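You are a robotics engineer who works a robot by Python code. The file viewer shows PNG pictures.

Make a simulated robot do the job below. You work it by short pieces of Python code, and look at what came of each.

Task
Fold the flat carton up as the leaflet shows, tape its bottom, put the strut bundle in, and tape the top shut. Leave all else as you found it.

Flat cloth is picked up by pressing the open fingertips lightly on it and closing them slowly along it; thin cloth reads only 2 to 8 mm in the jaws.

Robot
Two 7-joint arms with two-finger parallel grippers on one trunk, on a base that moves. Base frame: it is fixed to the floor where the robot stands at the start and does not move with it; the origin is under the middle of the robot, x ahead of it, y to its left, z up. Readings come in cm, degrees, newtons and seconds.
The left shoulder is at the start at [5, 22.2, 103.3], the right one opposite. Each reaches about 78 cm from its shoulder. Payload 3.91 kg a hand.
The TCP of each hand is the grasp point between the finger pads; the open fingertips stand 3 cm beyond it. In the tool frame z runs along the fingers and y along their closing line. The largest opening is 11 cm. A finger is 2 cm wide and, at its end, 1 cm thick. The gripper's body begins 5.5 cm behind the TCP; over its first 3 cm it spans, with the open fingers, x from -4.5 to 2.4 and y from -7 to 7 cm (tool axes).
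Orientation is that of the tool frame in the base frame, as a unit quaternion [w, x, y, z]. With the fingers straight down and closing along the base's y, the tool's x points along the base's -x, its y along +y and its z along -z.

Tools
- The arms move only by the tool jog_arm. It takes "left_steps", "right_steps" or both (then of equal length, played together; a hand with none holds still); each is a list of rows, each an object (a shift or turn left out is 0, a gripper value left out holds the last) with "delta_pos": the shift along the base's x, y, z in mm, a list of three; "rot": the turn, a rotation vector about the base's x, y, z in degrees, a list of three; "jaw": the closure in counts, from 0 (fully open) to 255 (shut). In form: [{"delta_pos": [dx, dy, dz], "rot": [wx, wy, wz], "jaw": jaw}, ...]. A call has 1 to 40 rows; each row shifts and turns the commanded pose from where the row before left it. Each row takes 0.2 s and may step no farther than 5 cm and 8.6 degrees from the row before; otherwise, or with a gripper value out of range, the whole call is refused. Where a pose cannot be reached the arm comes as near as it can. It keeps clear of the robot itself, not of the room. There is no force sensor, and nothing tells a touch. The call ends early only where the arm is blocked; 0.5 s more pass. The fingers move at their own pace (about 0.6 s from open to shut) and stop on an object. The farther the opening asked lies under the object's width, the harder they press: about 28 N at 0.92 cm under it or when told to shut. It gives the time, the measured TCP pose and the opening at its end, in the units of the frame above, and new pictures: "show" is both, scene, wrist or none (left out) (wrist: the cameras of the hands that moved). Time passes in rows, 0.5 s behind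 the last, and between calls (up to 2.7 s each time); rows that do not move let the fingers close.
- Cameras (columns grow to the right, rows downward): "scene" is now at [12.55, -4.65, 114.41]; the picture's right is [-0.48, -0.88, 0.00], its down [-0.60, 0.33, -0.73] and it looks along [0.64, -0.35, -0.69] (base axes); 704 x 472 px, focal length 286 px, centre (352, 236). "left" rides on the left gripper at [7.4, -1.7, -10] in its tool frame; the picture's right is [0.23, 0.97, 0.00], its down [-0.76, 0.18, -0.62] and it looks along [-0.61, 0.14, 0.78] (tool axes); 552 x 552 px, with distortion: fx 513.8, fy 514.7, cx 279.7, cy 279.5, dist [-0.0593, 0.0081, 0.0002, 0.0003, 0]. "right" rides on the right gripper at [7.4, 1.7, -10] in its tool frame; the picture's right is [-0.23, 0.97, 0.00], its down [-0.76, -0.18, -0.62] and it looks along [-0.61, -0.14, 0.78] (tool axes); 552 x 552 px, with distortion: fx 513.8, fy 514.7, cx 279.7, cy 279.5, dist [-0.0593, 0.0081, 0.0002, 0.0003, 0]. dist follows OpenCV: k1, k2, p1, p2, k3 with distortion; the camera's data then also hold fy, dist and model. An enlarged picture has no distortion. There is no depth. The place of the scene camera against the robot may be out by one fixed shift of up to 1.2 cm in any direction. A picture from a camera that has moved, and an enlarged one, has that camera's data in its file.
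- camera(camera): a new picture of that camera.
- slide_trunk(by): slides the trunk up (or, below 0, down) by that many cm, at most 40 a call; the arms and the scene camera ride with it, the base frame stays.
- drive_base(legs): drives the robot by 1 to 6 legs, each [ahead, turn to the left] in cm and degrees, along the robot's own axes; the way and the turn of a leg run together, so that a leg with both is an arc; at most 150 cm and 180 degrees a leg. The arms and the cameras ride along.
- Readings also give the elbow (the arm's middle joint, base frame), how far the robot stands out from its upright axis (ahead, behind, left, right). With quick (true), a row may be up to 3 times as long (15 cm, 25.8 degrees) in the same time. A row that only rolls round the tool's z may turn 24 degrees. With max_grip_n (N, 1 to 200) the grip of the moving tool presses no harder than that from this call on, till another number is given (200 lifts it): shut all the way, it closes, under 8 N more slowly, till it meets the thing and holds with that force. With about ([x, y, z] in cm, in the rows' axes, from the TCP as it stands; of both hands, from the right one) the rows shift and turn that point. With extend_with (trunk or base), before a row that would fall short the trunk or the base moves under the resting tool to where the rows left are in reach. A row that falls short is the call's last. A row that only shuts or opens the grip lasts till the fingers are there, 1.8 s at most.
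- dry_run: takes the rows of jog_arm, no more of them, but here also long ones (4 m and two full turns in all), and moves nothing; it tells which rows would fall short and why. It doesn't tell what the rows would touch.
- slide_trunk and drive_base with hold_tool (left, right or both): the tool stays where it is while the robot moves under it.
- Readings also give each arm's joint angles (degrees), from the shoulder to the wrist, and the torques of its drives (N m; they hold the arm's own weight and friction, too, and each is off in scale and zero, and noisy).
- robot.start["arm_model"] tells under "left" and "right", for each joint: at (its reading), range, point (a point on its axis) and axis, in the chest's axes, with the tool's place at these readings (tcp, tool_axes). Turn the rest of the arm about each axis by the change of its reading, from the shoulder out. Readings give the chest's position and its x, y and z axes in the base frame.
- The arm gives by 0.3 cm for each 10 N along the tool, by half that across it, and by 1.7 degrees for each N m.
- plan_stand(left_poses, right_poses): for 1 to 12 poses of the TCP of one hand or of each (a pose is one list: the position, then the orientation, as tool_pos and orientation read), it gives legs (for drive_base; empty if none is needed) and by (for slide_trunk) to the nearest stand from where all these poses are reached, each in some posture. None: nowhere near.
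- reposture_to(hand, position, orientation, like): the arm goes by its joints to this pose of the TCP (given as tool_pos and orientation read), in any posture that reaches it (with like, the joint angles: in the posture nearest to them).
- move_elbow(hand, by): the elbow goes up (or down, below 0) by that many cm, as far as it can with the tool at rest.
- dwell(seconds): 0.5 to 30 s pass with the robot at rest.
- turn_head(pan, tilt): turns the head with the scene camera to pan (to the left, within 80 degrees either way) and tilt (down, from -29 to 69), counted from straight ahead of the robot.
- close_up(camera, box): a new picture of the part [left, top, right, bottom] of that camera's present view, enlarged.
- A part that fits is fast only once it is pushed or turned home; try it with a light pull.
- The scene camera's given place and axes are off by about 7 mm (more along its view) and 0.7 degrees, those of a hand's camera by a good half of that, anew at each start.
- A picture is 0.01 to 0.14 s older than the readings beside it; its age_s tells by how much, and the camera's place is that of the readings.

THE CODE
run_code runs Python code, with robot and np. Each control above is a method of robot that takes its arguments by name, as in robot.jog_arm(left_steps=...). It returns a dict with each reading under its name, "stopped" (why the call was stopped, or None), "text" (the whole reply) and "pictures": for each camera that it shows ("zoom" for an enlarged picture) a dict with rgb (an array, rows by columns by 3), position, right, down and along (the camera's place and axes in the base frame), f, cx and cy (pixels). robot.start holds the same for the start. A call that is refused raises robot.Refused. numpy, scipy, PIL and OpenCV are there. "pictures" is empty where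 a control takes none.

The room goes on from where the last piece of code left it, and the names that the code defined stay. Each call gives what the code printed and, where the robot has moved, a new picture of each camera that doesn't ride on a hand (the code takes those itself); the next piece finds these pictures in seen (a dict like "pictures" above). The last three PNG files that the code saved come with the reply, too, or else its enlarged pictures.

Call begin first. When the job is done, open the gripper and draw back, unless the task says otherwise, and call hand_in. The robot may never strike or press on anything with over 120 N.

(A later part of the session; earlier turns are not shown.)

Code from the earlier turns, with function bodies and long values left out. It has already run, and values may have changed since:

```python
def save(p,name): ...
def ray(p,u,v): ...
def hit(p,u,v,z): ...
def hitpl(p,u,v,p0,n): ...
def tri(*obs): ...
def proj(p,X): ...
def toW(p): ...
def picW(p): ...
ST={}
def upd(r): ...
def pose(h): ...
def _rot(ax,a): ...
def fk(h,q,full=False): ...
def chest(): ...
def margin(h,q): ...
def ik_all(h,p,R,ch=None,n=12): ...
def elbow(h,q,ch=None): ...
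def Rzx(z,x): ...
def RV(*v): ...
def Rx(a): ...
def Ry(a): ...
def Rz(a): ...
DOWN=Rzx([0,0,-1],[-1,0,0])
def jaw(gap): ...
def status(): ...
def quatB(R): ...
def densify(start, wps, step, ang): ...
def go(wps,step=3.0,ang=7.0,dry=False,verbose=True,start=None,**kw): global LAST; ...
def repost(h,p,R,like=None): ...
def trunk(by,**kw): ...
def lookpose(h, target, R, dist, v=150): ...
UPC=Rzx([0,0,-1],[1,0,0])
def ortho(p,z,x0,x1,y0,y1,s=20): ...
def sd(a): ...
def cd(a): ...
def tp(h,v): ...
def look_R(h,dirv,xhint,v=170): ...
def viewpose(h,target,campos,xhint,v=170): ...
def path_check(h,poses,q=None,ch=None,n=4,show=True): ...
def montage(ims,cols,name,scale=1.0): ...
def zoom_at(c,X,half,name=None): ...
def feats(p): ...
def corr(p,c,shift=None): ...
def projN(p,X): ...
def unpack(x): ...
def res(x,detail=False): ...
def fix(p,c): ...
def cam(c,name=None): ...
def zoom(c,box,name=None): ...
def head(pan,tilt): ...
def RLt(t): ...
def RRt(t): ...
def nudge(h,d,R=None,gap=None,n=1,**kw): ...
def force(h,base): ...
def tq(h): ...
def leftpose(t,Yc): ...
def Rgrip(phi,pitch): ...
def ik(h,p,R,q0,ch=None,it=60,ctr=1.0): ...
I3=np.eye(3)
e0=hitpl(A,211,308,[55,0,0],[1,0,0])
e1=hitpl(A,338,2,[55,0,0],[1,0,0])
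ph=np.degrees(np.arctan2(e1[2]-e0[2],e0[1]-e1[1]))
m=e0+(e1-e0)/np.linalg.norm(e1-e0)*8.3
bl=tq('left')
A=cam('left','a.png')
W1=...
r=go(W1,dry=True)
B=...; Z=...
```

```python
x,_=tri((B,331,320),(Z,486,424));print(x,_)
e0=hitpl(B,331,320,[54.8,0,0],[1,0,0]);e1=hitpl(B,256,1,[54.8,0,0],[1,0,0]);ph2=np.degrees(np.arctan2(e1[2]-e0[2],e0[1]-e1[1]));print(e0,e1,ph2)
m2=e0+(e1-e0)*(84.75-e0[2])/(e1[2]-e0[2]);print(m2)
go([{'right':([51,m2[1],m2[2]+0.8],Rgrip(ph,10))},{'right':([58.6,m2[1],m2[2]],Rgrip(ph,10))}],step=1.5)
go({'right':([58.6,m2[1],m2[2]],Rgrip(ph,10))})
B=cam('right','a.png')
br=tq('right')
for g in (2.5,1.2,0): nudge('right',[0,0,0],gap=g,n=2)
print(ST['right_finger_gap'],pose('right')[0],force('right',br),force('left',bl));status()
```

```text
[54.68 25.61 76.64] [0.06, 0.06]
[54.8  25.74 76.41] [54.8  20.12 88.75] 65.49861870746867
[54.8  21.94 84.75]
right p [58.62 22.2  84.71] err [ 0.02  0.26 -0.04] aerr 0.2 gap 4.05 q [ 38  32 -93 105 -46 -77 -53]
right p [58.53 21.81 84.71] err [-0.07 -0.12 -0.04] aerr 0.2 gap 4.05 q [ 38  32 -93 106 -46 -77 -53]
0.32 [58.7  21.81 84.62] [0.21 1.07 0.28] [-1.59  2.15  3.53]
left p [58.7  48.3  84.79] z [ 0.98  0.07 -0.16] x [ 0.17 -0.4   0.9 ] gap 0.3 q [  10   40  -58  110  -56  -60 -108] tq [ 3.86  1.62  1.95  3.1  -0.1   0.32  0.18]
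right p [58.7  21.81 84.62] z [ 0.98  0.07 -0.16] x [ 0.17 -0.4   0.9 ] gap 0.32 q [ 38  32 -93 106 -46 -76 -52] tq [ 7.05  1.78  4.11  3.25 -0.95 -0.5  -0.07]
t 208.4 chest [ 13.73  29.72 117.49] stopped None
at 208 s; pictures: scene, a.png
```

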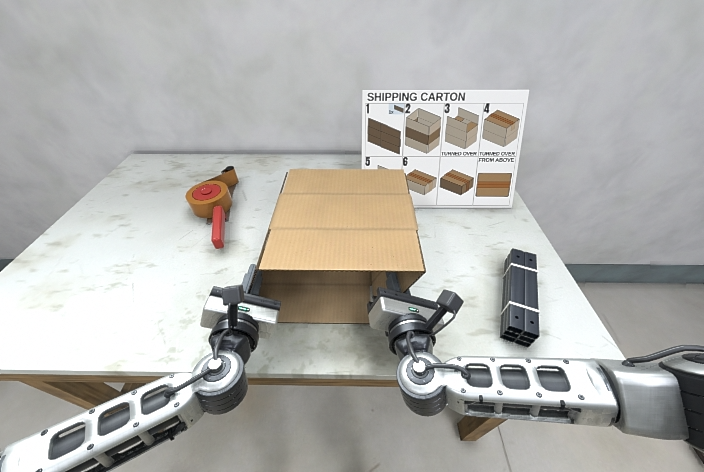

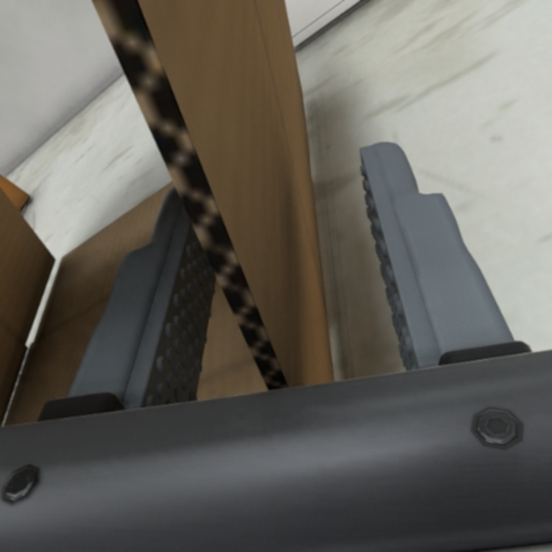

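```python
def both(c,phi,pitch,yaw=0,sp=26.5):
    Ry_=Rz(yaw);c=np.array(c,float);R=Ry_@Ry(pitch-10)@Rgrip(phi,10)
    off=Ry_@Ry(pitch-10)@np.array([0,(sp-0.31+0.34*sd(phi))/2,0.17*cd(phi)])
    return {'left':(c+off,R),'right':(c-off,R)}
c0=(pose('left')[0]+pose('right')[0])/2;print(c0)
CUR=both(c0,ph,10)
def go2(wps,**kw):
    global CUR
    if isinstance(wps,dict): wps=[wps]
    ok=go(wps,start={h:CUR[h][:2] for h in('left','right')},**kw)
    if not kw.get('dry'): CUR=wps[-1]
    return ok
c1=c0+[0,0,5]
go2(both(c1,ph,10),step=1.5)
for a in (78,90,100,110,120,128):
    go2(both(c1,a,10),ang=4,verbose=False);print(a,tq('left')[4:],tq('right')[4:],pose('left')[0]-pose('right')[0])
```

```text
[58.7  35.06 84.7 ]
left p [58.78 48.18 89.56] err [ 0.08 -0.13 -0.21] aerr 0.3 gap 0.3 q [  12   43  -56  119  -47  -63 -117]
right p [58.4  21.79 89.74] err [-0.3  -0.02  0.1 ] aerr 0.5 gap 0.32 q [ 41  35 -90 115 -41 -80 -60]
78 [-0.78  0.54  0.03] [-1.15  0.14  0.07] [ 0.29 26.48 -0.34]
90 [-0.8   0.17  0.14] [-1.16 -0.17  0.07] [ 0.25 26.51 -0.39]
100 [-0.67  0.67  0.09] [-1.07 -0.01 -0.06] [ 0.29 26.4  -0.43]
110 [-0.69  0.98  0.12] [-1.14  0.15 -0.08] [ 0.24 26.32 -0.46]
120 [-0.71  0.33  0.01] [-0.98 -0.19 -0.1 ] [ 0.04 26.17 -0.5 ]
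128 [-0.69  0.15  0.15] [-0.98 -0.38 -0.01] [ 0.17 26.17 -0.76]
at 216 s; pictures: scene
```

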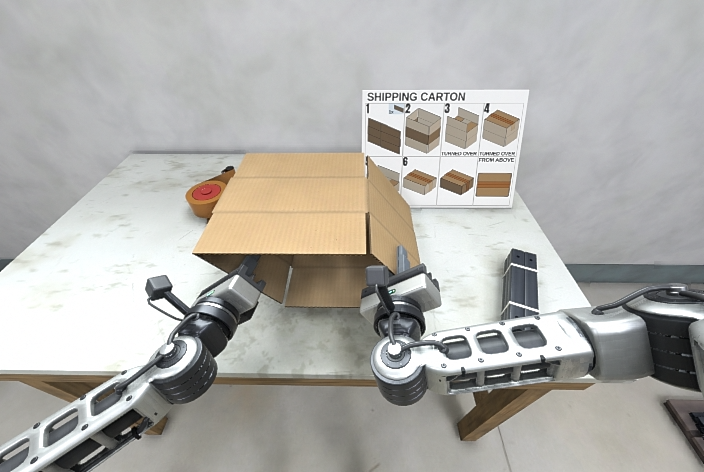

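```python
go2(both(c1,90,10),ang=5)
Wp=[both([60,35.06,97],90,25),both([61,35.06,102],90,45),both([61,35.06,104.5],90,65),both([61,35.06,104.5],90,85),both([61,35.06,103.5],90,100)]
r=go2(Wp,dry=True,ang=5)
if 'every row' in r['text']: go2(Wp,ang=5,step=2)
```

```text
left p [58.75 48.13 89.56] err [ 0.05 -0.19 -0.14] aerr 0.3 gap 0.3 q [  8  43 -51 120 -46 -56 -95]
right p [58.71 21.74 89.89] err [ 0.   -0.05  0.19] aerr 0.5 gap 0.32 q [ 45  32 -94 114 -37 -87 -82]
every row is in reach
left p [ 61.32  48.21 103.05] err [ 0.32 -0.12 -0.45] aerr 0.6 gap 0.3 q [  82   34  -69   84   90 -112 -130]
right p [ 60.93  21.78 103.75] err [-0.07 -0.01  0.25] aerr 0.1 gap 0.32 q [  90   21  -80   79   97 -105 -120]
at 223 s; pictures: scene
```

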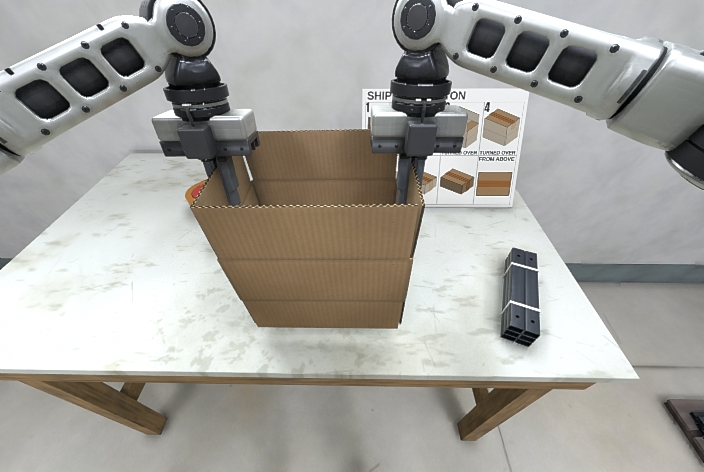

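```python
trunk(4,hold_tool='both')
r=upd(robot.drive_base(legs=[[6,0]],hold_tool='both'));print(r['stopped']);status()
Wp=[both([61,35.06+4*k/9,103.0],90,100,yaw=-10*k) for k in range(1,10)]
for h in('left','right'): path_check(h,[pose(h)]+[w[h] for w in Wp[2::3]])
r=go2(Wp,dry=True,ang=5)
```

```text
chest [ 13.85  29.73 121.51] None
None
left p [ 61.01  48.09 103.1 ] z [-0.18 -0.   -0.98] x [ 0.98  0.   -0.18] gap 0.3 q [  75   42  -69  102   90 -108 -121] tq [ 9.52 -0.55  3.97  0.81  0.21 -0.25  0.04]
right p [ 60.7   21.75 103.65] z [-0.18 -0.   -0.98] x [ 0.98  0.   -0.18] gap 0.32 q [  85   28  -82   97   96 -100 -109] tq [11.54  0.72  6.16  0.74  0.09 -0.04  0.03]
t 226.3 chest [ 19.69  29.8  121.43] stopped None
[ 61.01  48.09 103.1 ] [-0.18 -0.   -0.98] [ 102.   43. -105.  102.  106.  -87. -124.] err 0.0 elb [ 47.18  71.03 125.65]
[ 67.63  47.88 103.  ] [-0.15  0.09 -0.98] [  99.   33. -104.   84.  102.  -92. -161.] err 0.0 elb [ 50.33  66.59 125.23]
[ 72.49  44.36 103.  ] [-0.09  0.15 -0.98] [  92.   21.  -93.   69.   90.  -98. -172.] err 7.3 elb [ 52.95  61.16 122.26]
[ 74.27  39.06 103.  ] [-0.    0.17 -0.98] [  94.   12.  -97.   63.   90.  -94. -172.] err 16.3 elb [ 54.    56.44 123.34]
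[ 60.7   21.75 103.65] [-0.18 -0.   -0.98] [ 102.   27. -104.   97.  109.  -84. -113.] err 0.0 elb [ 51.78  -3.94 126.85]
[ 54.37  24.91 103.  ] [-0.15  0.09 -0.98] [ 101.   28. -102.  112.  106.  -76.  -69.] err 0.0 elb [ 51.55  -4.66 126.41]
[ 49.51  31.09 103.  ] [-0.09  0.15 -0.98] [100.  19. -99. 118. 100. -71. -23.] err 0.0 elb [ 53.21  -0.21 126.19]
[ 47.73  39.06 103.  ] [-0.    0.17 -0.98] [ 99.   3. -97. 111.  93. -72.  18.] err 0.0 elb [ 54.31   7.97 125.94]
left hand would fall short: row 9, 10, 11, 12, 13, 14, 15, 16, 17, 18 (row 9: joint 7 at its end (1 is at the shoulder); short by 0.8 cm and 4.0 degrees; another posture of the arm reaches the last pose; with extend_with the robot looks for a place from which the rows are in reach)
at 226 s; pictures: scene
```

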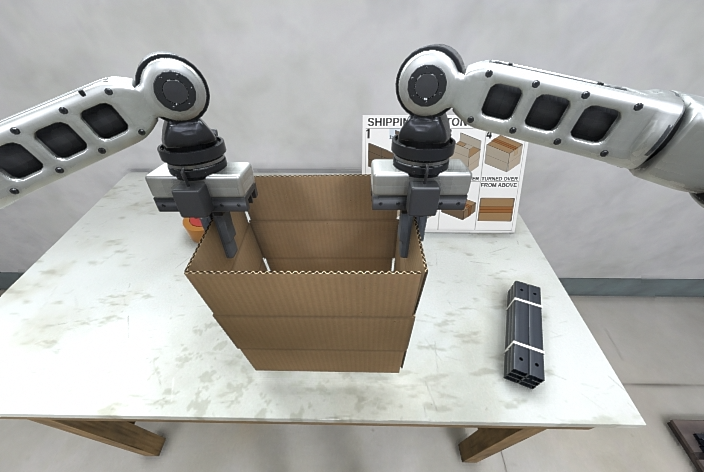

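```python
bl,br=tq('left'),tq('right')
for z in (101.5,100.8,100.4,100.1):
    go2(both([61,35.06,z],90,100),verbose=False,step=1);print(z,pose('left')[0],pose('right')[0],force('left',bl),force('right',br))
cam('scene','a.png')
```

```text
101.5 [ 61.01  48.29 101.21] [ 60.7   21.82 101.72] [ 0.06 -0.45 -1.31] [-0.06  0.06 -0.58]
100.8 [ 61.03  48.21 100.52] [ 60.71  21.72 101.1 ] [-0.11 -1.37 -0.23] [ 0.11  1.51 -0.63]
100.4 [ 61.17  48.02 100.18] [ 60.83  21.66 100.63] [ 0.13 -0.54  1.73] [-0.41 -0.43  0.64]
100.1 [ 60.99  48.18 100.11] [ 60.71  21.7  100.5 ] [-0.81 -1.21  5.9 ] [-0.46 -2.26  2.53]
at 229 s; pictures: scene, a.png
```

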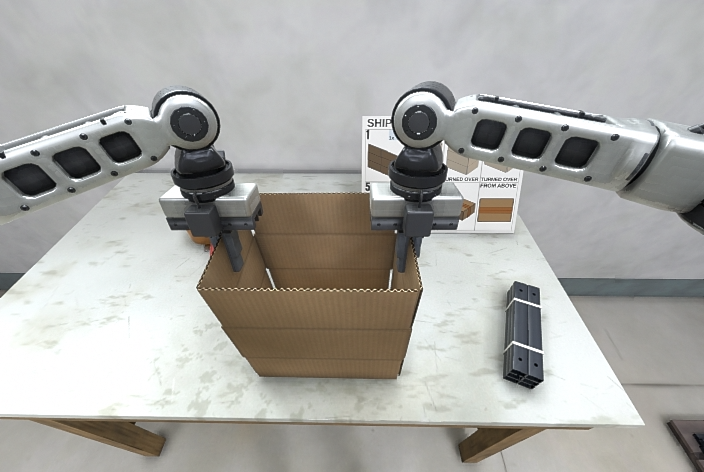

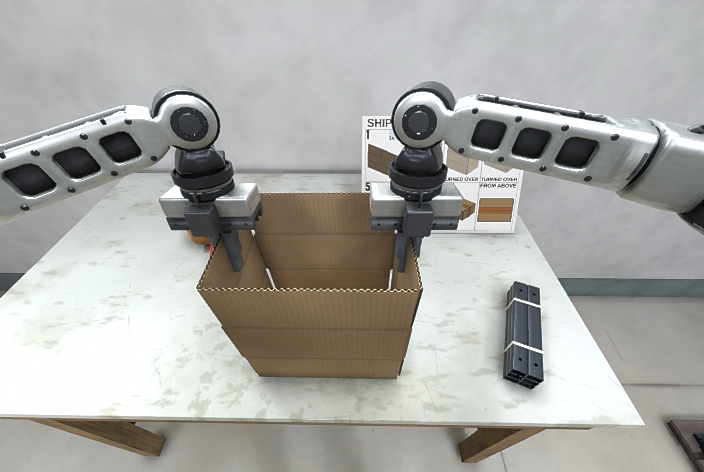

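```python
go2(both([61,35.06,100.35],90,100),verbose=False)
nudge('left',[0,0,0],gap=5,n=3);nudge('right',[0,0,0],gap=5,n=3)
go2(both([61,35.06,109],90,95),step=2)
Z=zoom('scene',[160,160,470,400],'a.png')
```

```text
left p [ 61.02  48.36 108.52] err [ 0.02  0.03 -0.48] aerr 0.3 gap 5.05 q [  86   45  -76  105   95 -104 -119]
right p [ 60.62  21.76 109.13] err [-0.38 -0.04  0.13] aerr 0.2 gap 5.08 q [  89   28  -79  100   96 -102 -106]
at 234 s; pictures: scene, a.png
```

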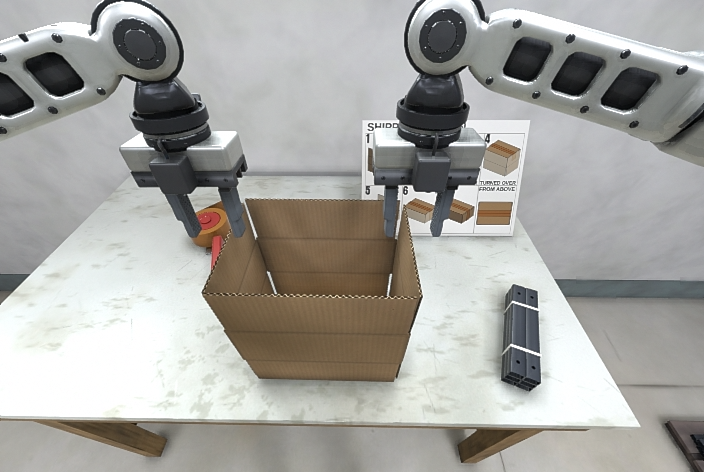

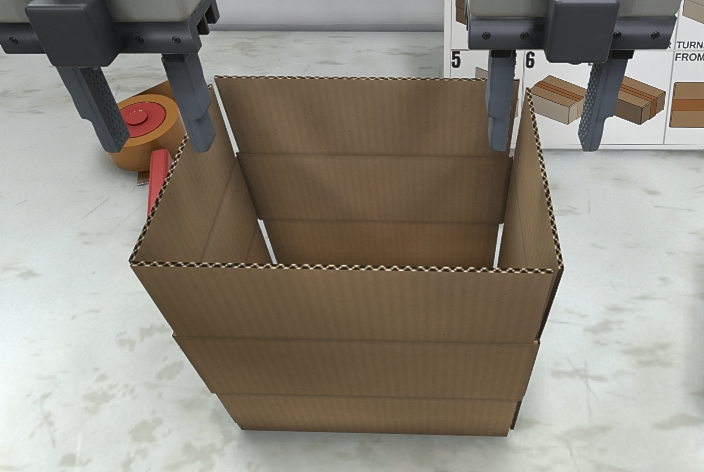

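```python
pts=[hit(Z,*uv,104.4) for uv in [(134,264),(552,271),(519,80),(215,76)]]+[hit(Z,*uv,104.0) for uv in [(131,262),(210,86),(561,267),(529,89)]]
for p_ in pts: print(p_)
print('bottom',hit(Z,241,429,76),hit(Z,507,435,76))
def ang2(v): return np.degrees(np.arctan2(v[1],v[0]))
print(ang2(pts[0]-pts[1]),ang2(pts[3]-pts[2]),ang2(pts[5]-pts[4]),ang2(pts[7]-pts[6]))
upd(robot.dwell(seconds=10))
Z=zoom('scene',[160,160,470,400],'a.png')
```

```text
[ 51.74  47.14 104.4 ]
[ 51.36  22.15 104.4 ]
[ 69.53  22.11 104.4 ]
[ 70.05  47.24 104.4 ]
[ 52.15  47.62 104.  ]
[ 69.23  47.54 104.  ]
[ 51.9   21.46 104.  ]
[ 68.86  21.32 104.  ]
bottom [51.87 47.49 76.  ] [51.5  22.04 76.  ]
89.13259528800378 88.80125861813511 -0.28649603653504746 -0.4739643712828076
at 244 s; pictures: scene, a.png
```

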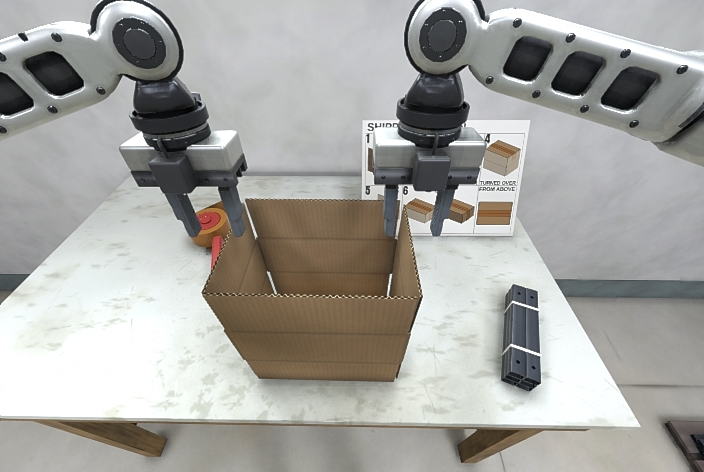

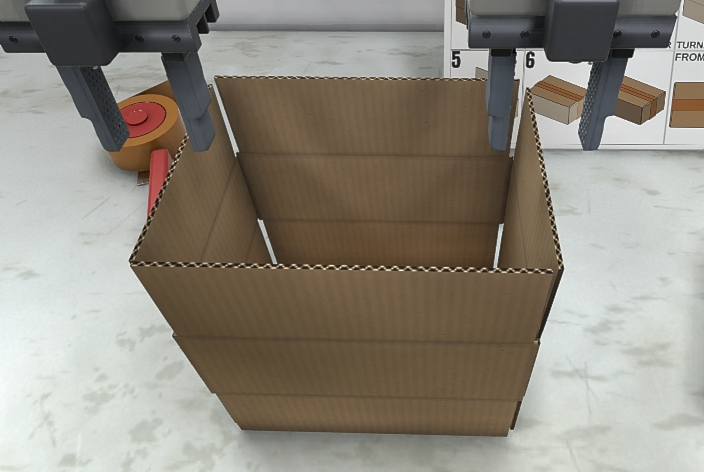

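```python
def flap_tip(hinge,inw,beta,t,r=6.5,clear=0.0):
    # hinge point, inward unit vector, flap angle (0 up, 90 inward), tool tilt outward; camera on the outer side
    inw=np.array(inw,float);up=np.array([0,0,1.])
    d=inw*sd(beta)+up*cd(beta);n=-inw*cd(beta)+up*sd(beta)
    R=Rzx(inw*sd(t)-up*cd(t),-inw);g=beta-(90-t)
    tip=np.array(hinge,float)+d*r+n*(0.17+abs(sd(g))+clear)
    return tip-3*R[:,2],R
HL=np.array([60.7,47.65,95.0]);HR=np.array([60.4,21.4,95.0])
def tl(b): return float(np.interp(b,[0,60,90,130,160],[45,30,20,12,5]))
def shortp(b,clear=0,r=6.5): return {'left':flap_tip(HL,[0,-1,0],b,tl(b),r,clear),'right':flap_tip(HR,[0,1,0],b,tl(b),r,clear)}
s0=shortp(0,2.0)
Wp=[{'left':([61,54,110],Rz(45)@UPC,6),'right':([61,15,110],Rz(-45)@UPC,6)},{'left':(s0['left'][0]+[0,2,4],RLt(35)),'right':(s0['right'][0]+[0,-2,4],RRt(35))},s0]
r=go(Wp,dry=True)
if 'every row' in r['text']: go(Wp);go(s0)
montage([cam('left')['rgb'],cam('right')['rgb']],2,'a.png')
```

```text
every row is in reach
left p [ 60.67  52.4  103.85] err [-0.03 -0.25  0.23] aerr 0.2 gap 6.01 q [ 66  71 -71 104 122 -66 -67]
right p [ 60.75  16.36 103.78] err [ 0.35 -0.04  0.16] aerr 0.4 gap 5.95 q [ 67  61 -72 111 112 -59 -51]
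left p [ 60.7   52.63 103.7 ] err [-0.   -0.01  0.08] aerr 0.2 gap 6.01 q [ 66  71 -71 104 122 -66 -68]
right p [ 60.31  16.51 103.62] err [-0.09  0.11 -0.  ] aerr 0.2 gap 5.95 q [ 67  61 -73 112 112 -59 -50]
at 248 s; pictures: scene, a.png
```

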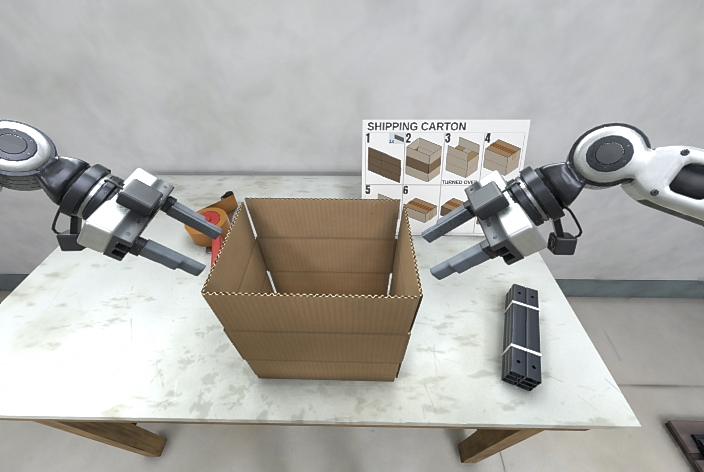

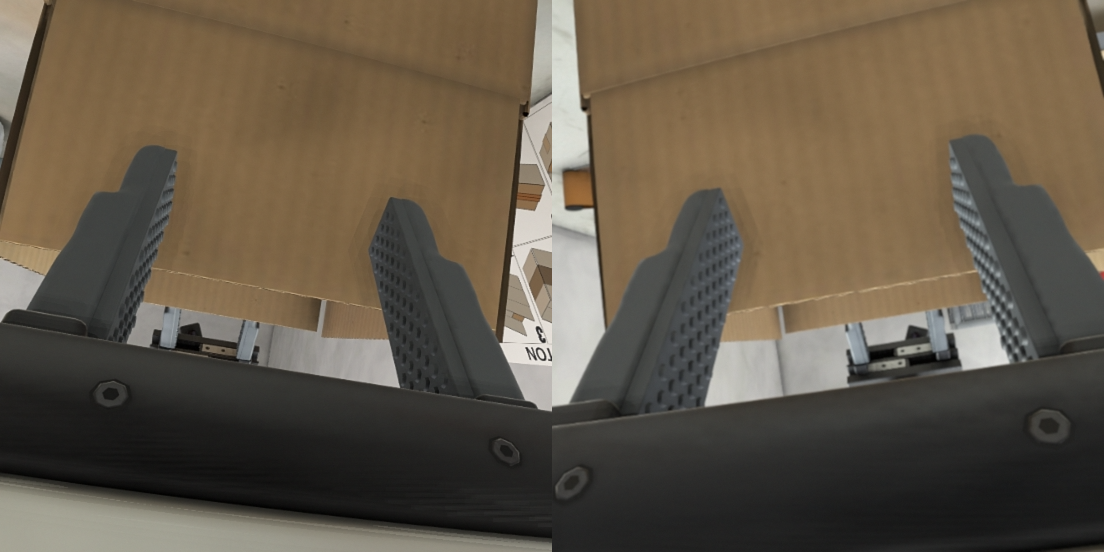

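```python
CUR=s0;bl,br=tq('left'),tq('right')
for b in (0,15,30,45,60,75,90):
    go2(shortp(b),step=1,ang=3,verbose=False);print(b,force('left',bl),force('right',br))
    if b==45: cam('scene','a.png')
```

```text
0 [-0.45  0.79 -0.88] [ 0.04  0.05 -0.42]
15 [-1.18  4.47 -0.47] [-0.56 -3.56  0.05]
30 [-2.32  5.69 -0.33] [-0.77 -4.1  -0.56]
45 [-1.99  5.29  0.64] [-1.22 -3.45  0.66]
60 [-1.07  2.53  1.8 ] [-1.28 -2.94  1.39]
75 [-1.3   1.78  1.97] [-1.71 -0.4   3.25]
90 [-1.35  0.41  1.84] [-1.92 -1.51  3.42]
at 254 s; pictures: scene, a.png
```

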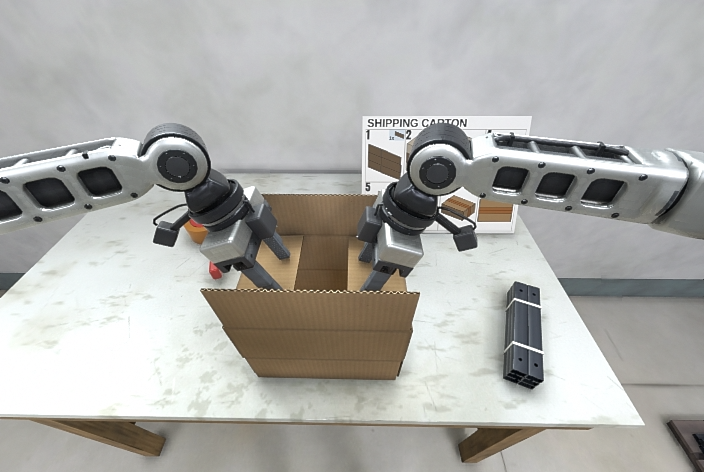

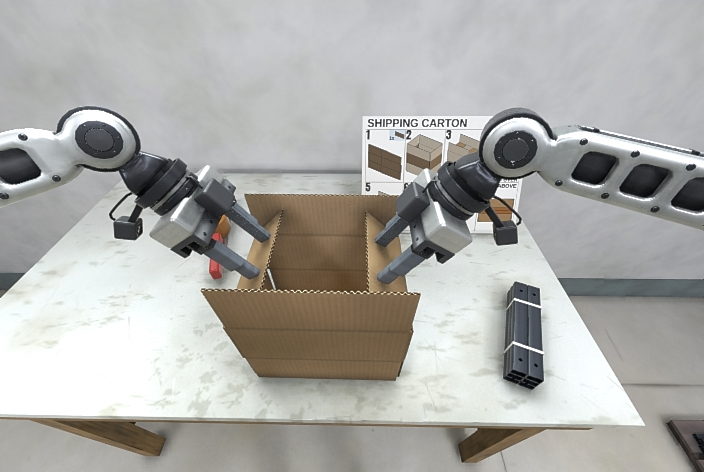

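```python
go2([shortp(b) for b in (75,60,45,30)],step=1,ang=3,verbose=False)
upd(robot.dwell(seconds=2))
Z=zoom('scene',[160,160,470,400],'a.png')
montage([cam('left')['rgb'],cam('right')['rgb']],2,'b.png')
```

```text
at 258 s; pictures: scene, a.png, b.png
```

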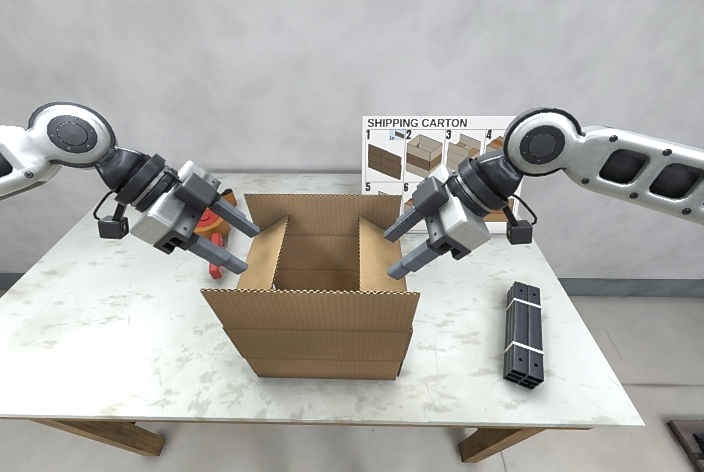

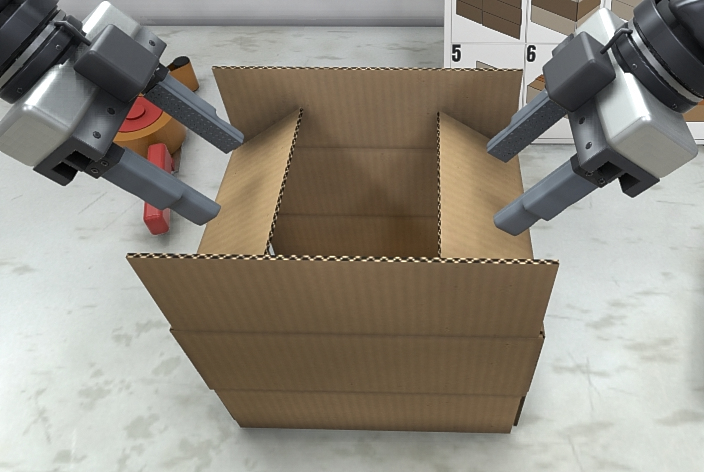

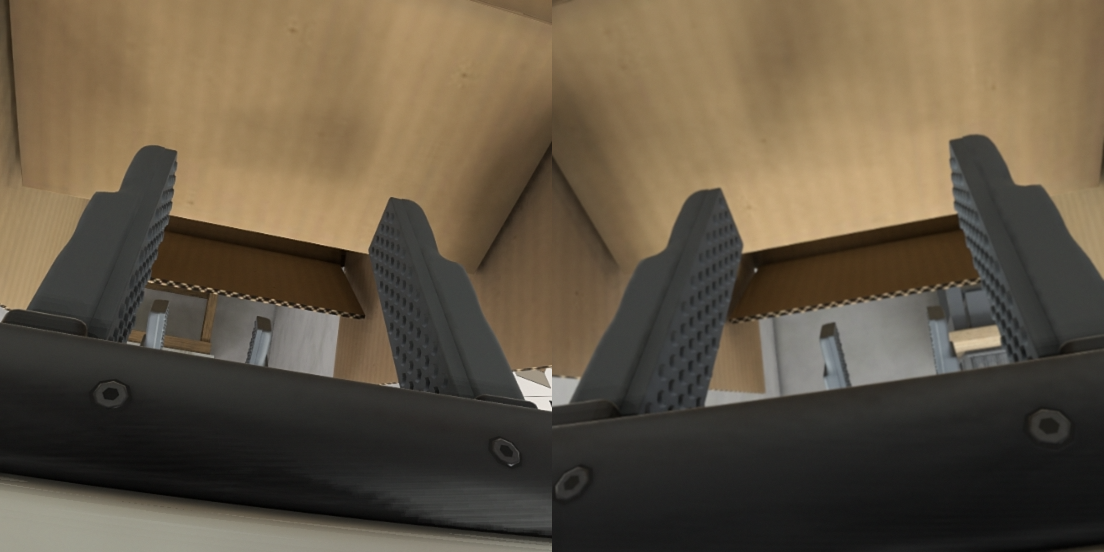

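```python
a=hitpl(Z,302,109,[69.25,0,0],[1,0,0]);b=hitpl(Z,439,112,[68.9,0,0],[1,0,0]);print(a,b)
print(np.degrees(np.arctan2(HL[1]-a[1],a[2]-95)),np.degrees(np.arctan2(b[1]-HR[1],b[2]-95)))
go2([shortp(b) for b in (45,60,75,90)],step=1.5,ang=4,verbose=False)
for b in (100,110,120):
    go2(shortp(b),step=1,ang=3,verbose=False);print(b,force('left',bl),force('right',br))
cam('scene','b.png')
go2([shortp(b) for b in (105,90,75,60,45,30)],step=1,ang=3,verbose=False)
Z=zoom('scene',[160,160,470,400],'a.png')
```

```text
[ 69.25  40.35 100.43] [ 68.9   28.63 100.41]
53.33515536009447 53.19505123347081
100 [-0.74  1.38  3.25] [-2.34  0.09  2.82]
110 [-0.66  0.58  2.69] [-1.67  0.45  2.46]
120 [-1.59 -0.48  2.25] [-1.55  1.54  2.58]
at 265 s; pictures: scene, b.png, a.png
```

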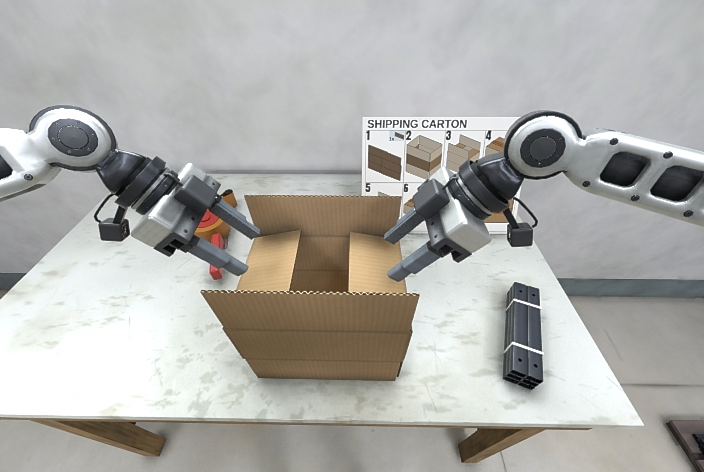

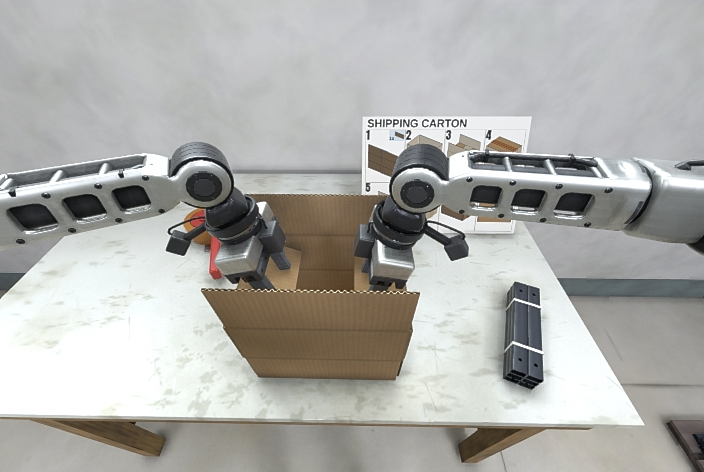

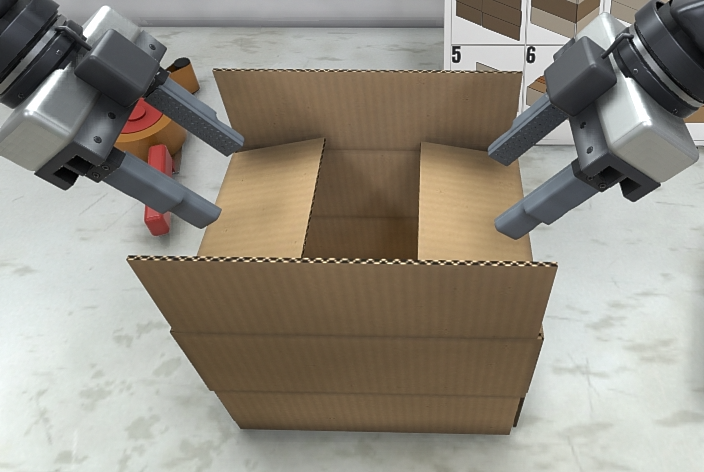

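```python
a=hitpl(Z,324,138,[69.25,0,0],[1,0,0]);b=hitpl(Z,421,142,[68.9,0,0],[1,0,0]);print(a,b)
print(np.degrees(np.arctan2(HL[1]-a[1],a[2]-95)),np.degrees(np.arctan2(b[1]-HR[1],b[2]-95)))
go2([shortp(b) for b in (45,60,75,90,105,116,126)],step=1.2,ang=4,verbose=False)
go2([shortp(b) for b in (110,90,75,60,45,30)],step=1.2,ang=4,verbose=False)
go({'left':([60,54,111],None),'right':([60,15,111],None)})
Z=zoom('scene',[160,160,470,400],'a.png')
```

```text
[69.25 38.92 97.21] [68.9  30.2  97.07]
75.77943168737589 76.7807531781942
left p [ 59.8   54.01 110.79] err [-0.2   0.01 -0.21] aerr 0.1 gap 6.03 q [ 78  72 -68 107 120 -80 -56]
right p [ 59.73  14.67 111.03] err [-0.27 -0.33  0.03] aerr 0.4 gap 5.96 q [ 80  62 -70 113 113 -73 -39]
at 272 s; pictures: scene, a.png
```

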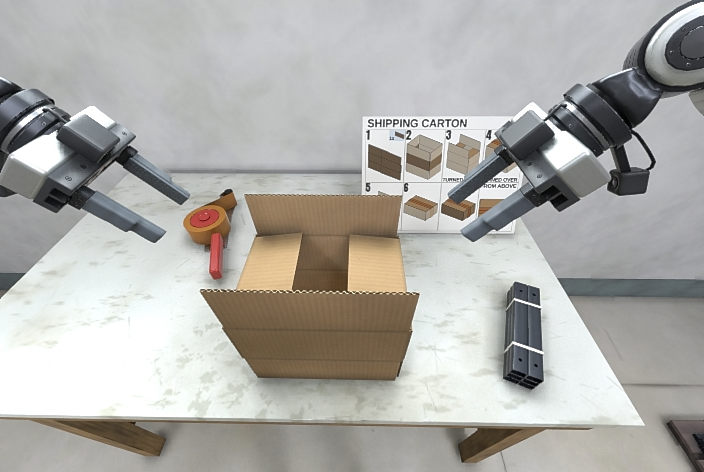

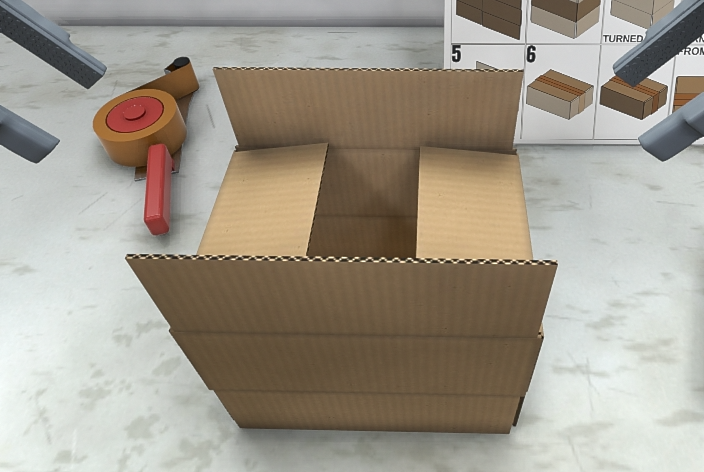

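```python
a=hitpl(Z,328,143,[69.25,0,0],[1,0,0]);b=hitpl(Z,419,146,[68.9,0,0],[1,0,0])
print(np.degrees(np.arctan2(HL[1]-a[1],a[2]-95)),np.degrees(np.arctan2(b[1]-HR[1],b[2]-95)))
go(shortp(45));go(shortp(60));CUR=shortp(60)
go2([shortp(b) for b in (75,90,105,116,126,137)],step=1.2,ang=4,verbose=False)
go2([shortp(b) for b in (120,105,90,75,60,45)],step=1.2,ang=4,verbose=False)
go({'left':([60,52,111],None),'right':([60,17,111],None)})
Z=zoom('scene',[160,160,470,400],'a.png')
```

```text
80.8515042908074 80.95418353238631
left p [ 61.05  45.08 102.62] err [0.35 0.1  0.27] aerr 0.3 gap 6.03 q [ 73  58 -76 110 104 -67 -44]
right p [ 60.52  24.17 102.2 ] err [ 0.12  0.1  -0.15] aerr 0.6 gap 5.96 q [ 75  44 -80 111  96 -63 -28]
left p [ 60.77  43.46 100.86] err [ 0.07 -0.15 -0.14] aerr 0.4 gap 6.03 q [ 73  55 -78 111  98 -67 -39]
right p [ 60.37  25.44 101.1 ] err [-0.03 -0.    0.1 ] aerr 0.4 gap 5.96 q [ 76  41 -82 110  91 -64 -23]
left p [ 59.97  52.   111.02] err [-0.03 -0.    0.02] aerr 0.3 gap 6.03 q [ 80  68 -68 109 116 -80 -49]
right p [ 60.1  17.5 111. ] err [ 0.1  0.5 -0. ] aerr 0.0 gap 5.96 q [ 83  55 -72 113 109 -74 -33]
at 281 s; pictures: scene, a.png
```

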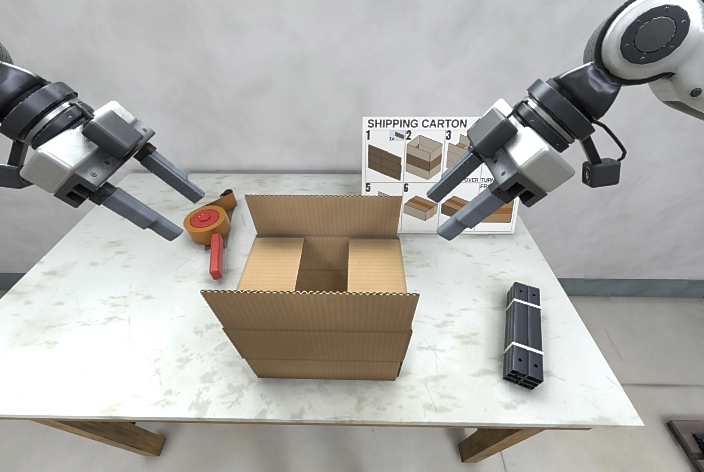

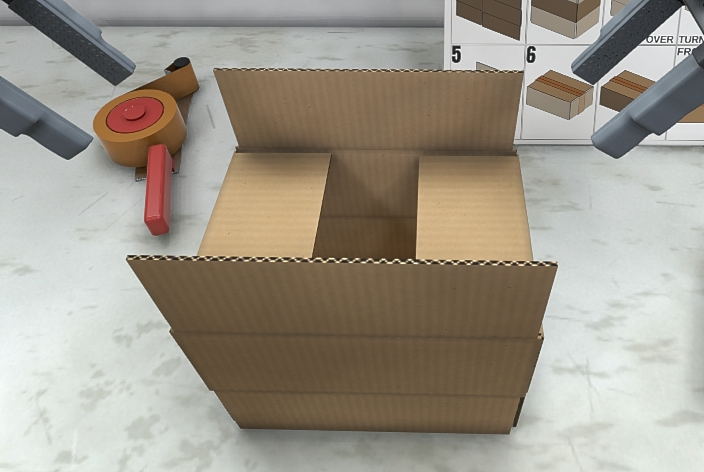

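```python
def gunR(psi,lam):
    s=np.array([cd(psi),sd(psi),0]);Zv=np.array([0,0,1.]);u=-(s*sd(lam)+Zv*cd(lam));v=-s*cd(lam)+Zv*sd(lam)
    return np.column_stack([u,v,np.cross(u,v)])
def toolingun(al,camfwd,g=3.0):
    return np.array([-16.1-g,3.03,-0.3]),Rzx([sd(al),0,-cd(al)],np.array([cd(al),0,sd(al)])*(1 if camfwd else -1))
def gunhand(c,psi,lam,TG):
    G=gunR(psi,lam);return np.array(c,float)+G@TG[0],G@TG[1]
def stages(c,psi,Zt=95.5):
    s=np.array([cd(psi),sd(psi),0]);c=np.array([c[0],c[1],Zt]);Zv=np.array([0,0,1.])
    return [(c-14.4*s-5*Zv,-10),(c-14*s+Zv,-10),(c-4*s+1.15*Zv,0),(c+5*s+1.15*Zv,15),(c+13.5*s+Zv,40),(c+14.4*s-7*Zv,62),(c+14.4*s-7*Zv,35)]
def body_clear(pts,ch):
    cp,cR=ch;q=(np.array(pts)-cp)@cR
    d=np.linalg.norm(np.maximum(np.abs(q-[0,0,-12])-[15,16,20],0),axis=1)
    d2=np.linalg.norm(q-[10,0,13],axis=1)-8
    return min(d.min(),d2.min())
def gunpts(c,psi,lam,TG):
    G=gunR(psi,lam);p,R=gunhand(c,psi,lam,TG)
    return [c+G@np.array(x) for x in([-29,3,0],[-10.3,11,0],[-10.3,0,0])]+[p+R@np.array(x) for x in([0,7,-8],[0,-7,-8],[9.5,0,-10],[0,0,-22])]
for psi in(180,195):
 for al,cf in((30,True),(30,False)):
  TG=toolingun(al,cf);print('psi',psi,'al',al,'camfwd',cf)
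  bx=[26,26,26,10,0,-3,-3];q=None
  for (c,lam),x in zip(stages((61,38),psi),bx):
    ch=(np.array([x,45,121.]),I3);p,R=gunhand(c,psi,lam,TG)
    if q is None: q=ik_all('right',p,R,ch,n=10)[0]
    q,e,a=ik('right',p,R,q,ch);print('  ',lam,p,np.round(q),'err %.1f'%(e+a/3),'clear %.0f'%body_clear(gunpts(c,psi,lam,TG),ch),elbow('right',q,ch))
```

```text
psi 180 al 30 camfwd True
   -10 [ 81.7   38.3  108.78] [ 82.  31. -79.  61. -42.  70. 116.] err 0.0 clear 35 [ 57.37   9.28 117.48]
   -10 [ 81.3   38.3  114.78] [ 91.  32. -86.  63. -35.  71. 119.] err 0.0 clear 34 [ 57.32   8.76 121.78]
   0 [ 68.03  38.3  115.75] [ 98.  55. -91. 109. -41.  48. 128.] err 0.0 clear 20 [ 49.67  -0.36 123.43]
   15 [ 53.98  38.3  115.88] [ 95.  55. -88. 110. -50.  42. 121.] err 0.0 clear 21 [ 33.49  -0.57 122.7 ]
   40 [ 37.54  38.3  113.08] [ 88.  67. -89. 134. -85.  23. 129.] err 0.0 clear 15 [ 18.35  -3.89 120.47]
   62 [ 31.16  38.3  100.14] [  11.   59.  -45.  134. -118.   16.  100.] err 0.0 clear 10 [  6.63  -2.09 105.18]
   35 [ 38.13  38.3  105.88] [ 39.  53. -45. 123. -91.  43. 117.] err 0.0 clear 18 [ 15.07   0.   106.85]
psi 180 al 30 camfwd False
   -10 [ 81.7   38.3  108.78] [ 86.  31. -89.  61. -34.  68. -68.] err 0.0 clear 35 [ 57.46   9.11 119.32]
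   -10 [ 81.3   38.3  114.78] [ 92.  32. -87.  63. -34.  71. -61.] err 0.0 clear 34 [ 57.31   8.75 121.92]
   0 [ 68.03  38.3  115.75] [ 91.  55. -83. 109. -46.  50. -48.] err 0.0 clear 20 [ 49.88  -0.31 121.62]
   15 [ 53.98  38.3  115.88] [ 88.  55. -79. 110. -55.  45. -55.] err 0.0 clear 21 [ 33.72  -0.44 120.59]
   40 [ 37.54  38.3  113.08] [ 80.  67. -81. 134. -87.  25. -50.] err 0.0 clear 14 [ 18.32  -3.84 119.03]
   62 [ 31.16  38.3  100.14] [  12.   60.  -46.  134. -118.   15.  -79.] err 0.0 clear 7 [  6.8   -2.2  105.41]
   35 [ 38.13  38.3  105.88] [ 40.  53. -46. 123. -91.  42. -63.] err 0.0 clear 18 [ 15.17  -0.22 107.32]
psi 195 al 30 camfwd True
   -10 [ 80.92  43.65 108.78] [ 88.  15. -94.  42. -27.  83. 101.] err 0.0 clear 36 [ 60.24  16.95 120.05]
   -10 [ 80.53  43.54 114.78] [ 95.  16. -94.  45. -25.  84. 106.] err 0.0 clear 35 [ 60.04  16.31 123.22]
   0 [ 67.71  40.11 115.75] [ 96.  46. -90.  99. -33.  60. 114.] err 0.0 clear 22 [ 52.89   2.64 123.22]
   15 [ 54.14  36.47 115.88] [ 91.  52. -84.  98. -38.  60. 101.] err 0.0 clear 23 [ 34.91   0.57 121.55]
   40 [ 38.27  32.22 113.08] [ 76.  72. -76. 120. -40.  45.  76.] err 0.0 clear 17 [ 15.63  -5.02 118.93]
   62 [ 32.1   30.57 100.14] [ 42.  76. -72. 120. -19.  31.  10.] err 0.0 clear 12 [  8.33  -5.72 114.84]
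   35 [ 38.83  32.37 105.88] [ 69.  65. -79. 109. -41.  46.  70.] err 0.0 clear 21 [ 15.68  -3.29 116.2 ]
psi 195 al 30 camfwd False
   -10 [ 80.92  43.65 108.78] [ 87.  15. -90.  42. -31.  83. -78.] err 0.0 clear 36 [ 60.21  16.93 119.45]
   -10 [ 80.53  43.54 114.78] [ 94.  16. -92.  45. -26.  85. -73.] err 0.0 clear 35 [ 60.05  16.29 122.99]
   0 [ 67.71  40.11 115.75] [ 93.  46. -87.  99. -35.  61. -64.] err 0.0 clear 22 [ 52.97   2.65 122.43]
   15 [ 54.14  36.47 115.88] [ 89.  52. -81.  98. -39.  61. -77.] err 0.0 clear 23 [ 34.97   0.62 120.92]
   40 [ 38.27  32.22 113.08] [  73.   72.  -72.  120.  -41.   45. -103.] err 0.0 clear 16 [ 15.62  -4.98 118.46]
   62 [ 32.1   30.57 100.14] [  -4.   54.  -12.  120.  -61.   50. -136.] err 0.0 clear 11 [  2.82  -1.08 103.11]
   35 [ 38.83  32.37 105.88] [ 39.  55. -39. 109. -62.  60. -96.] err 0.0 clear 21 [ 14.49  -0.92 107.88]
at 281 s; pictures: none, as the robot has not moved
```

```python
pts=[hit(Z,*uv,104.4) for uv in [(128,257),(557,264),(523,71),(214,69)]]
for p_ in pts: print(p_)
cc=np.mean(pts,0);yaw0=(ang2(pts[0]-pts[1])+ang2(pts[3]-pts[2]))/2-90;sp=np.linalg.norm((pts[2]+pts[3]-pts[0]-pts[1])/2);print(cc,yaw0,sp)
def longgrip(c,yaw,sp=18.1):
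    R=Rz(yaw);c=np.array(c,float);o=R@np.array([sp/2,0,0])
    return {'left':(c+o,R@RLt(0)),'right':(c-o,R@RRt(0))}
w=longgrip([cc[0],cc[1],110],yaw0);w={h:w[h]+(4,) for h in w}
r=go([w]+[longgrip([cc[0],cc[1],101],yaw0)]+[longgrip([61.5,38,102.5],a) for a in(30,60,90)],dry=True)
if 'every row' in r['text']:
    go(w);go(longgrip([cc[0],cc[1],108],yaw0))
    montage([cam('left')['rgb'],cam('right')['rgb']],2,'a.png')
```

```text
[ 51.65  47.14 104.4 ]
[ 51.28  22.01 104.4 ]
[ 69.6   21.88 104.4 ]
[ 69.86  47.05 104.4 ]
[ 60.6   34.52 104.4 ] -0.7259361123195163 18.267476039154328
every row is in reach
left p [ 69.91  34.27 109.98] err [ 0.26 -0.14 -0.02] aerr 0.2 gap 4.02 q [ 96  15 -85  74  94 -98 -31]
right p [ 51.58  34.32 109.82] err [ 0.04 -0.31 -0.18] aerr 0.4 gap 4.04 q [ 99   8 -85 106 101 -93   9]
left p [ 69.55  34.35 108.04] err [-0.1  -0.06  0.04] aerr 0.2 gap 4.02 q [ 94  16 -86  76  93 -96 -30]
right p [ 51.45  34.58 108.01] err [-0.09 -0.05  0.01] aerr 0.3 gap 4.04 q [ 99   8 -88 106 100 -91  10]
at 284 s; pictures: scene, a.png
```

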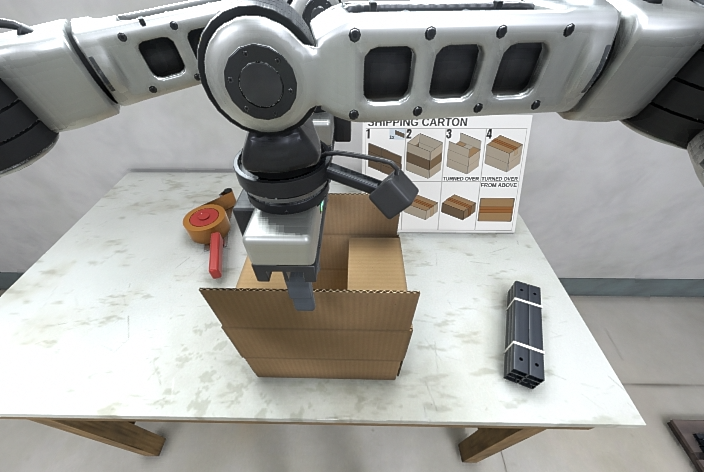

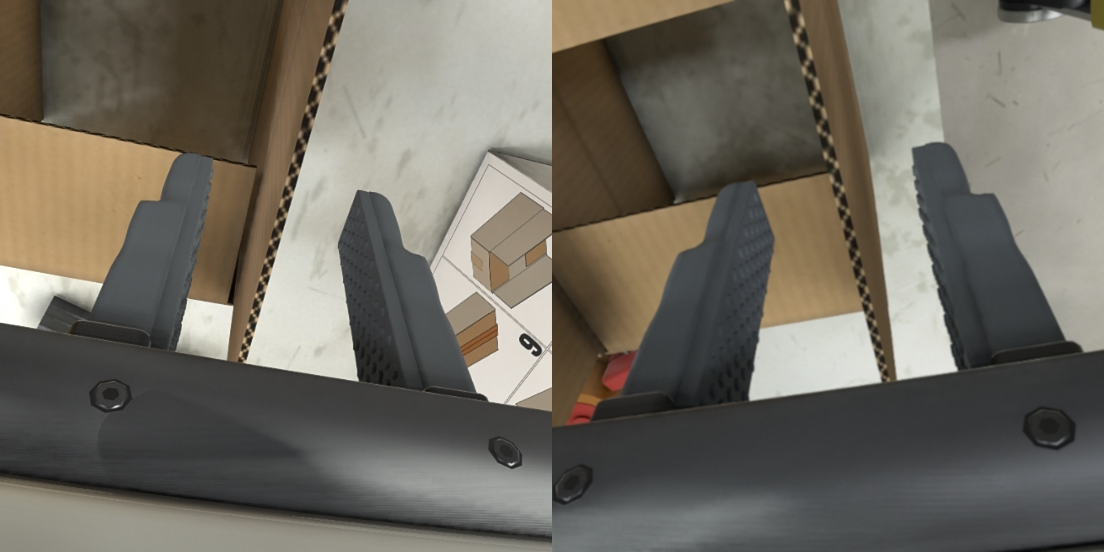

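```python
w=longgrip([cc[0],cc[1],101],yaw0);go(w,step=1.5);go(w);CUR=w
for g in(2.5,1.2,0): upd(robot.jog_arm(left_steps=[{'jaw':jaw(g)}]*2,right_steps=[{'jaw':jaw(g)}]*2))
print(ST['left_finger_gap'],ST['right_finger_gap'])
go2(longgrip([cc[0],cc[1],102.6],yaw0),step=0.7)
go2([longgrip([cc[0]+(61.5-cc[0])*a/90,cc[1]+(38-cc[1])*a/90,102.6],a) for a in range(10,91,10)],ang=4)
bl,br=tq('left'),tq('right')
for z in (101.8,101.3,101.0):
    go2(longgrip([61.5,38,z],90),verbose=False,step=1);print(z,pose('left')[0],pose('right')[0],force('left',bl),force('right',br))
```

```text
left p [ 69.5   34.52 101.14] err [-0.14  0.12  0.14] aerr 0.7 gap 4.02 q [ 86  16 -89  77  87 -89 -31]
right p [ 51.32  34.71 101.25] err [-0.22  0.07  0.25] aerr 0.4 gap 4.04 q [ 91   7 -95 107  90 -84  11]
left p [ 69.7   34.37 100.98] err [ 0.05 -0.04 -0.02] aerr 0.5 gap 4.02 q [ 86  16 -89  77  86 -89 -30]
right p [ 51.63  34.72 101.07] err [0.08 0.09 0.07] aerr 0.3 gap 4.04 q [ 91   7 -96 107  90 -84  11]
0.3 0.29
left p [ 69.76  34.47 102.43] err [ 0.11  0.06 -0.17] aerr 0.8 gap 0.3 q [ 87  16 -87  77  86 -91 -30]
right p [ 51.4   34.54 102.45] err [-0.15 -0.09 -0.15] aerr 0.3 gap 0.29 q [ 93   7 -94 107  92 -86  10]
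left p [ 61.4   47.14 102.35] err [-0.1   0.09 -0.25] aerr 0.8 gap 0.3 q [ 85  45 -85 109  86 -93  64]
right p [ 61.64  28.8  102.61] err [ 0.14 -0.15  0.01] aerr 0.5 gap 0.29 q [  92   16  -93   95   91  -88 -101]
101.8 [ 61.54  47.14 101.66] [ 61.74  28.9  101.72] [ 0.11 -0.94 -1.55] [0.16 0.98 0.12]
101.3 [ 61.36  47.15 101.04] [ 61.78  28.91 101.37] [ 0.25 -0.89 -0.2 ] [-0.22  0.11  0.02]
101.0 [ 61.43  47.08 100.98] [ 61.65  28.89 101.24] [ 1.08 -2.15 -0.5 ] [0.78 0.72 0.76]
at 298 s; pictures: scene
```

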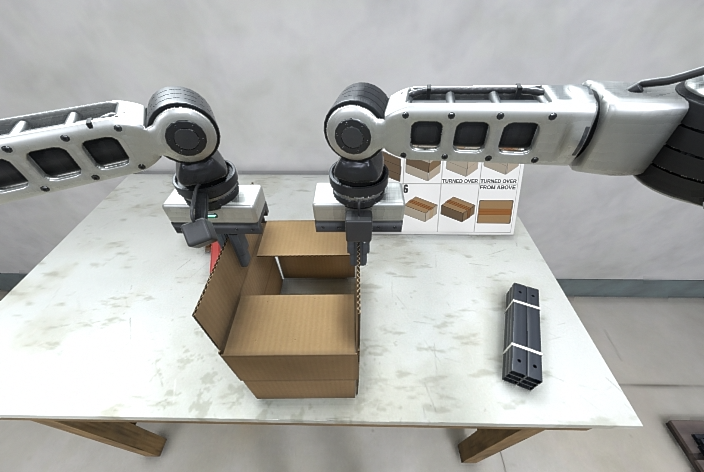

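```python
upd(robot.jog_arm(left_steps=[{'jaw':jaw(4)}]*3,right_steps=[{'jaw':jaw(4)}]*3))
go2(longgrip([61.5,38,109],90),step=2)
go([{'left':([61,56,111],Rz(-45)@DOWN,8),'right':([61,18,111],Rz(-45)@UPC,8)},{'left':([61,57,109],RLt(40)),'right':([61,17,109],RRt(40))}])
Z=zoom('scene',[150,180,450,420],'a.png')
```

```text
left p [ 61.52  47.18 108.69] err [ 0.02  0.13 -0.31] aerr 0.4 gap 4.0 q [  90   44  -80  108   93 -100   64]
right p [ 61.7   28.98 109.05] err [0.2  0.03 0.05] aerr 0.5 gap 3.99 q [  97   16  -87   94   97  -94 -102]
left p [ 61.08  56.87 109.26] err [ 0.08 -0.13  0.26] aerr 0.3 gap 8.0 q [ 73  73 -66 101 122 -81 -64]
right p [ 61.    16.97 108.98] err [-0.   -0.03 -0.02] aerr 0.5 gap 8.0 q [ 84  59 -79 111 114 -66 -42]
at 304 s; pictures: scene, a.png
```

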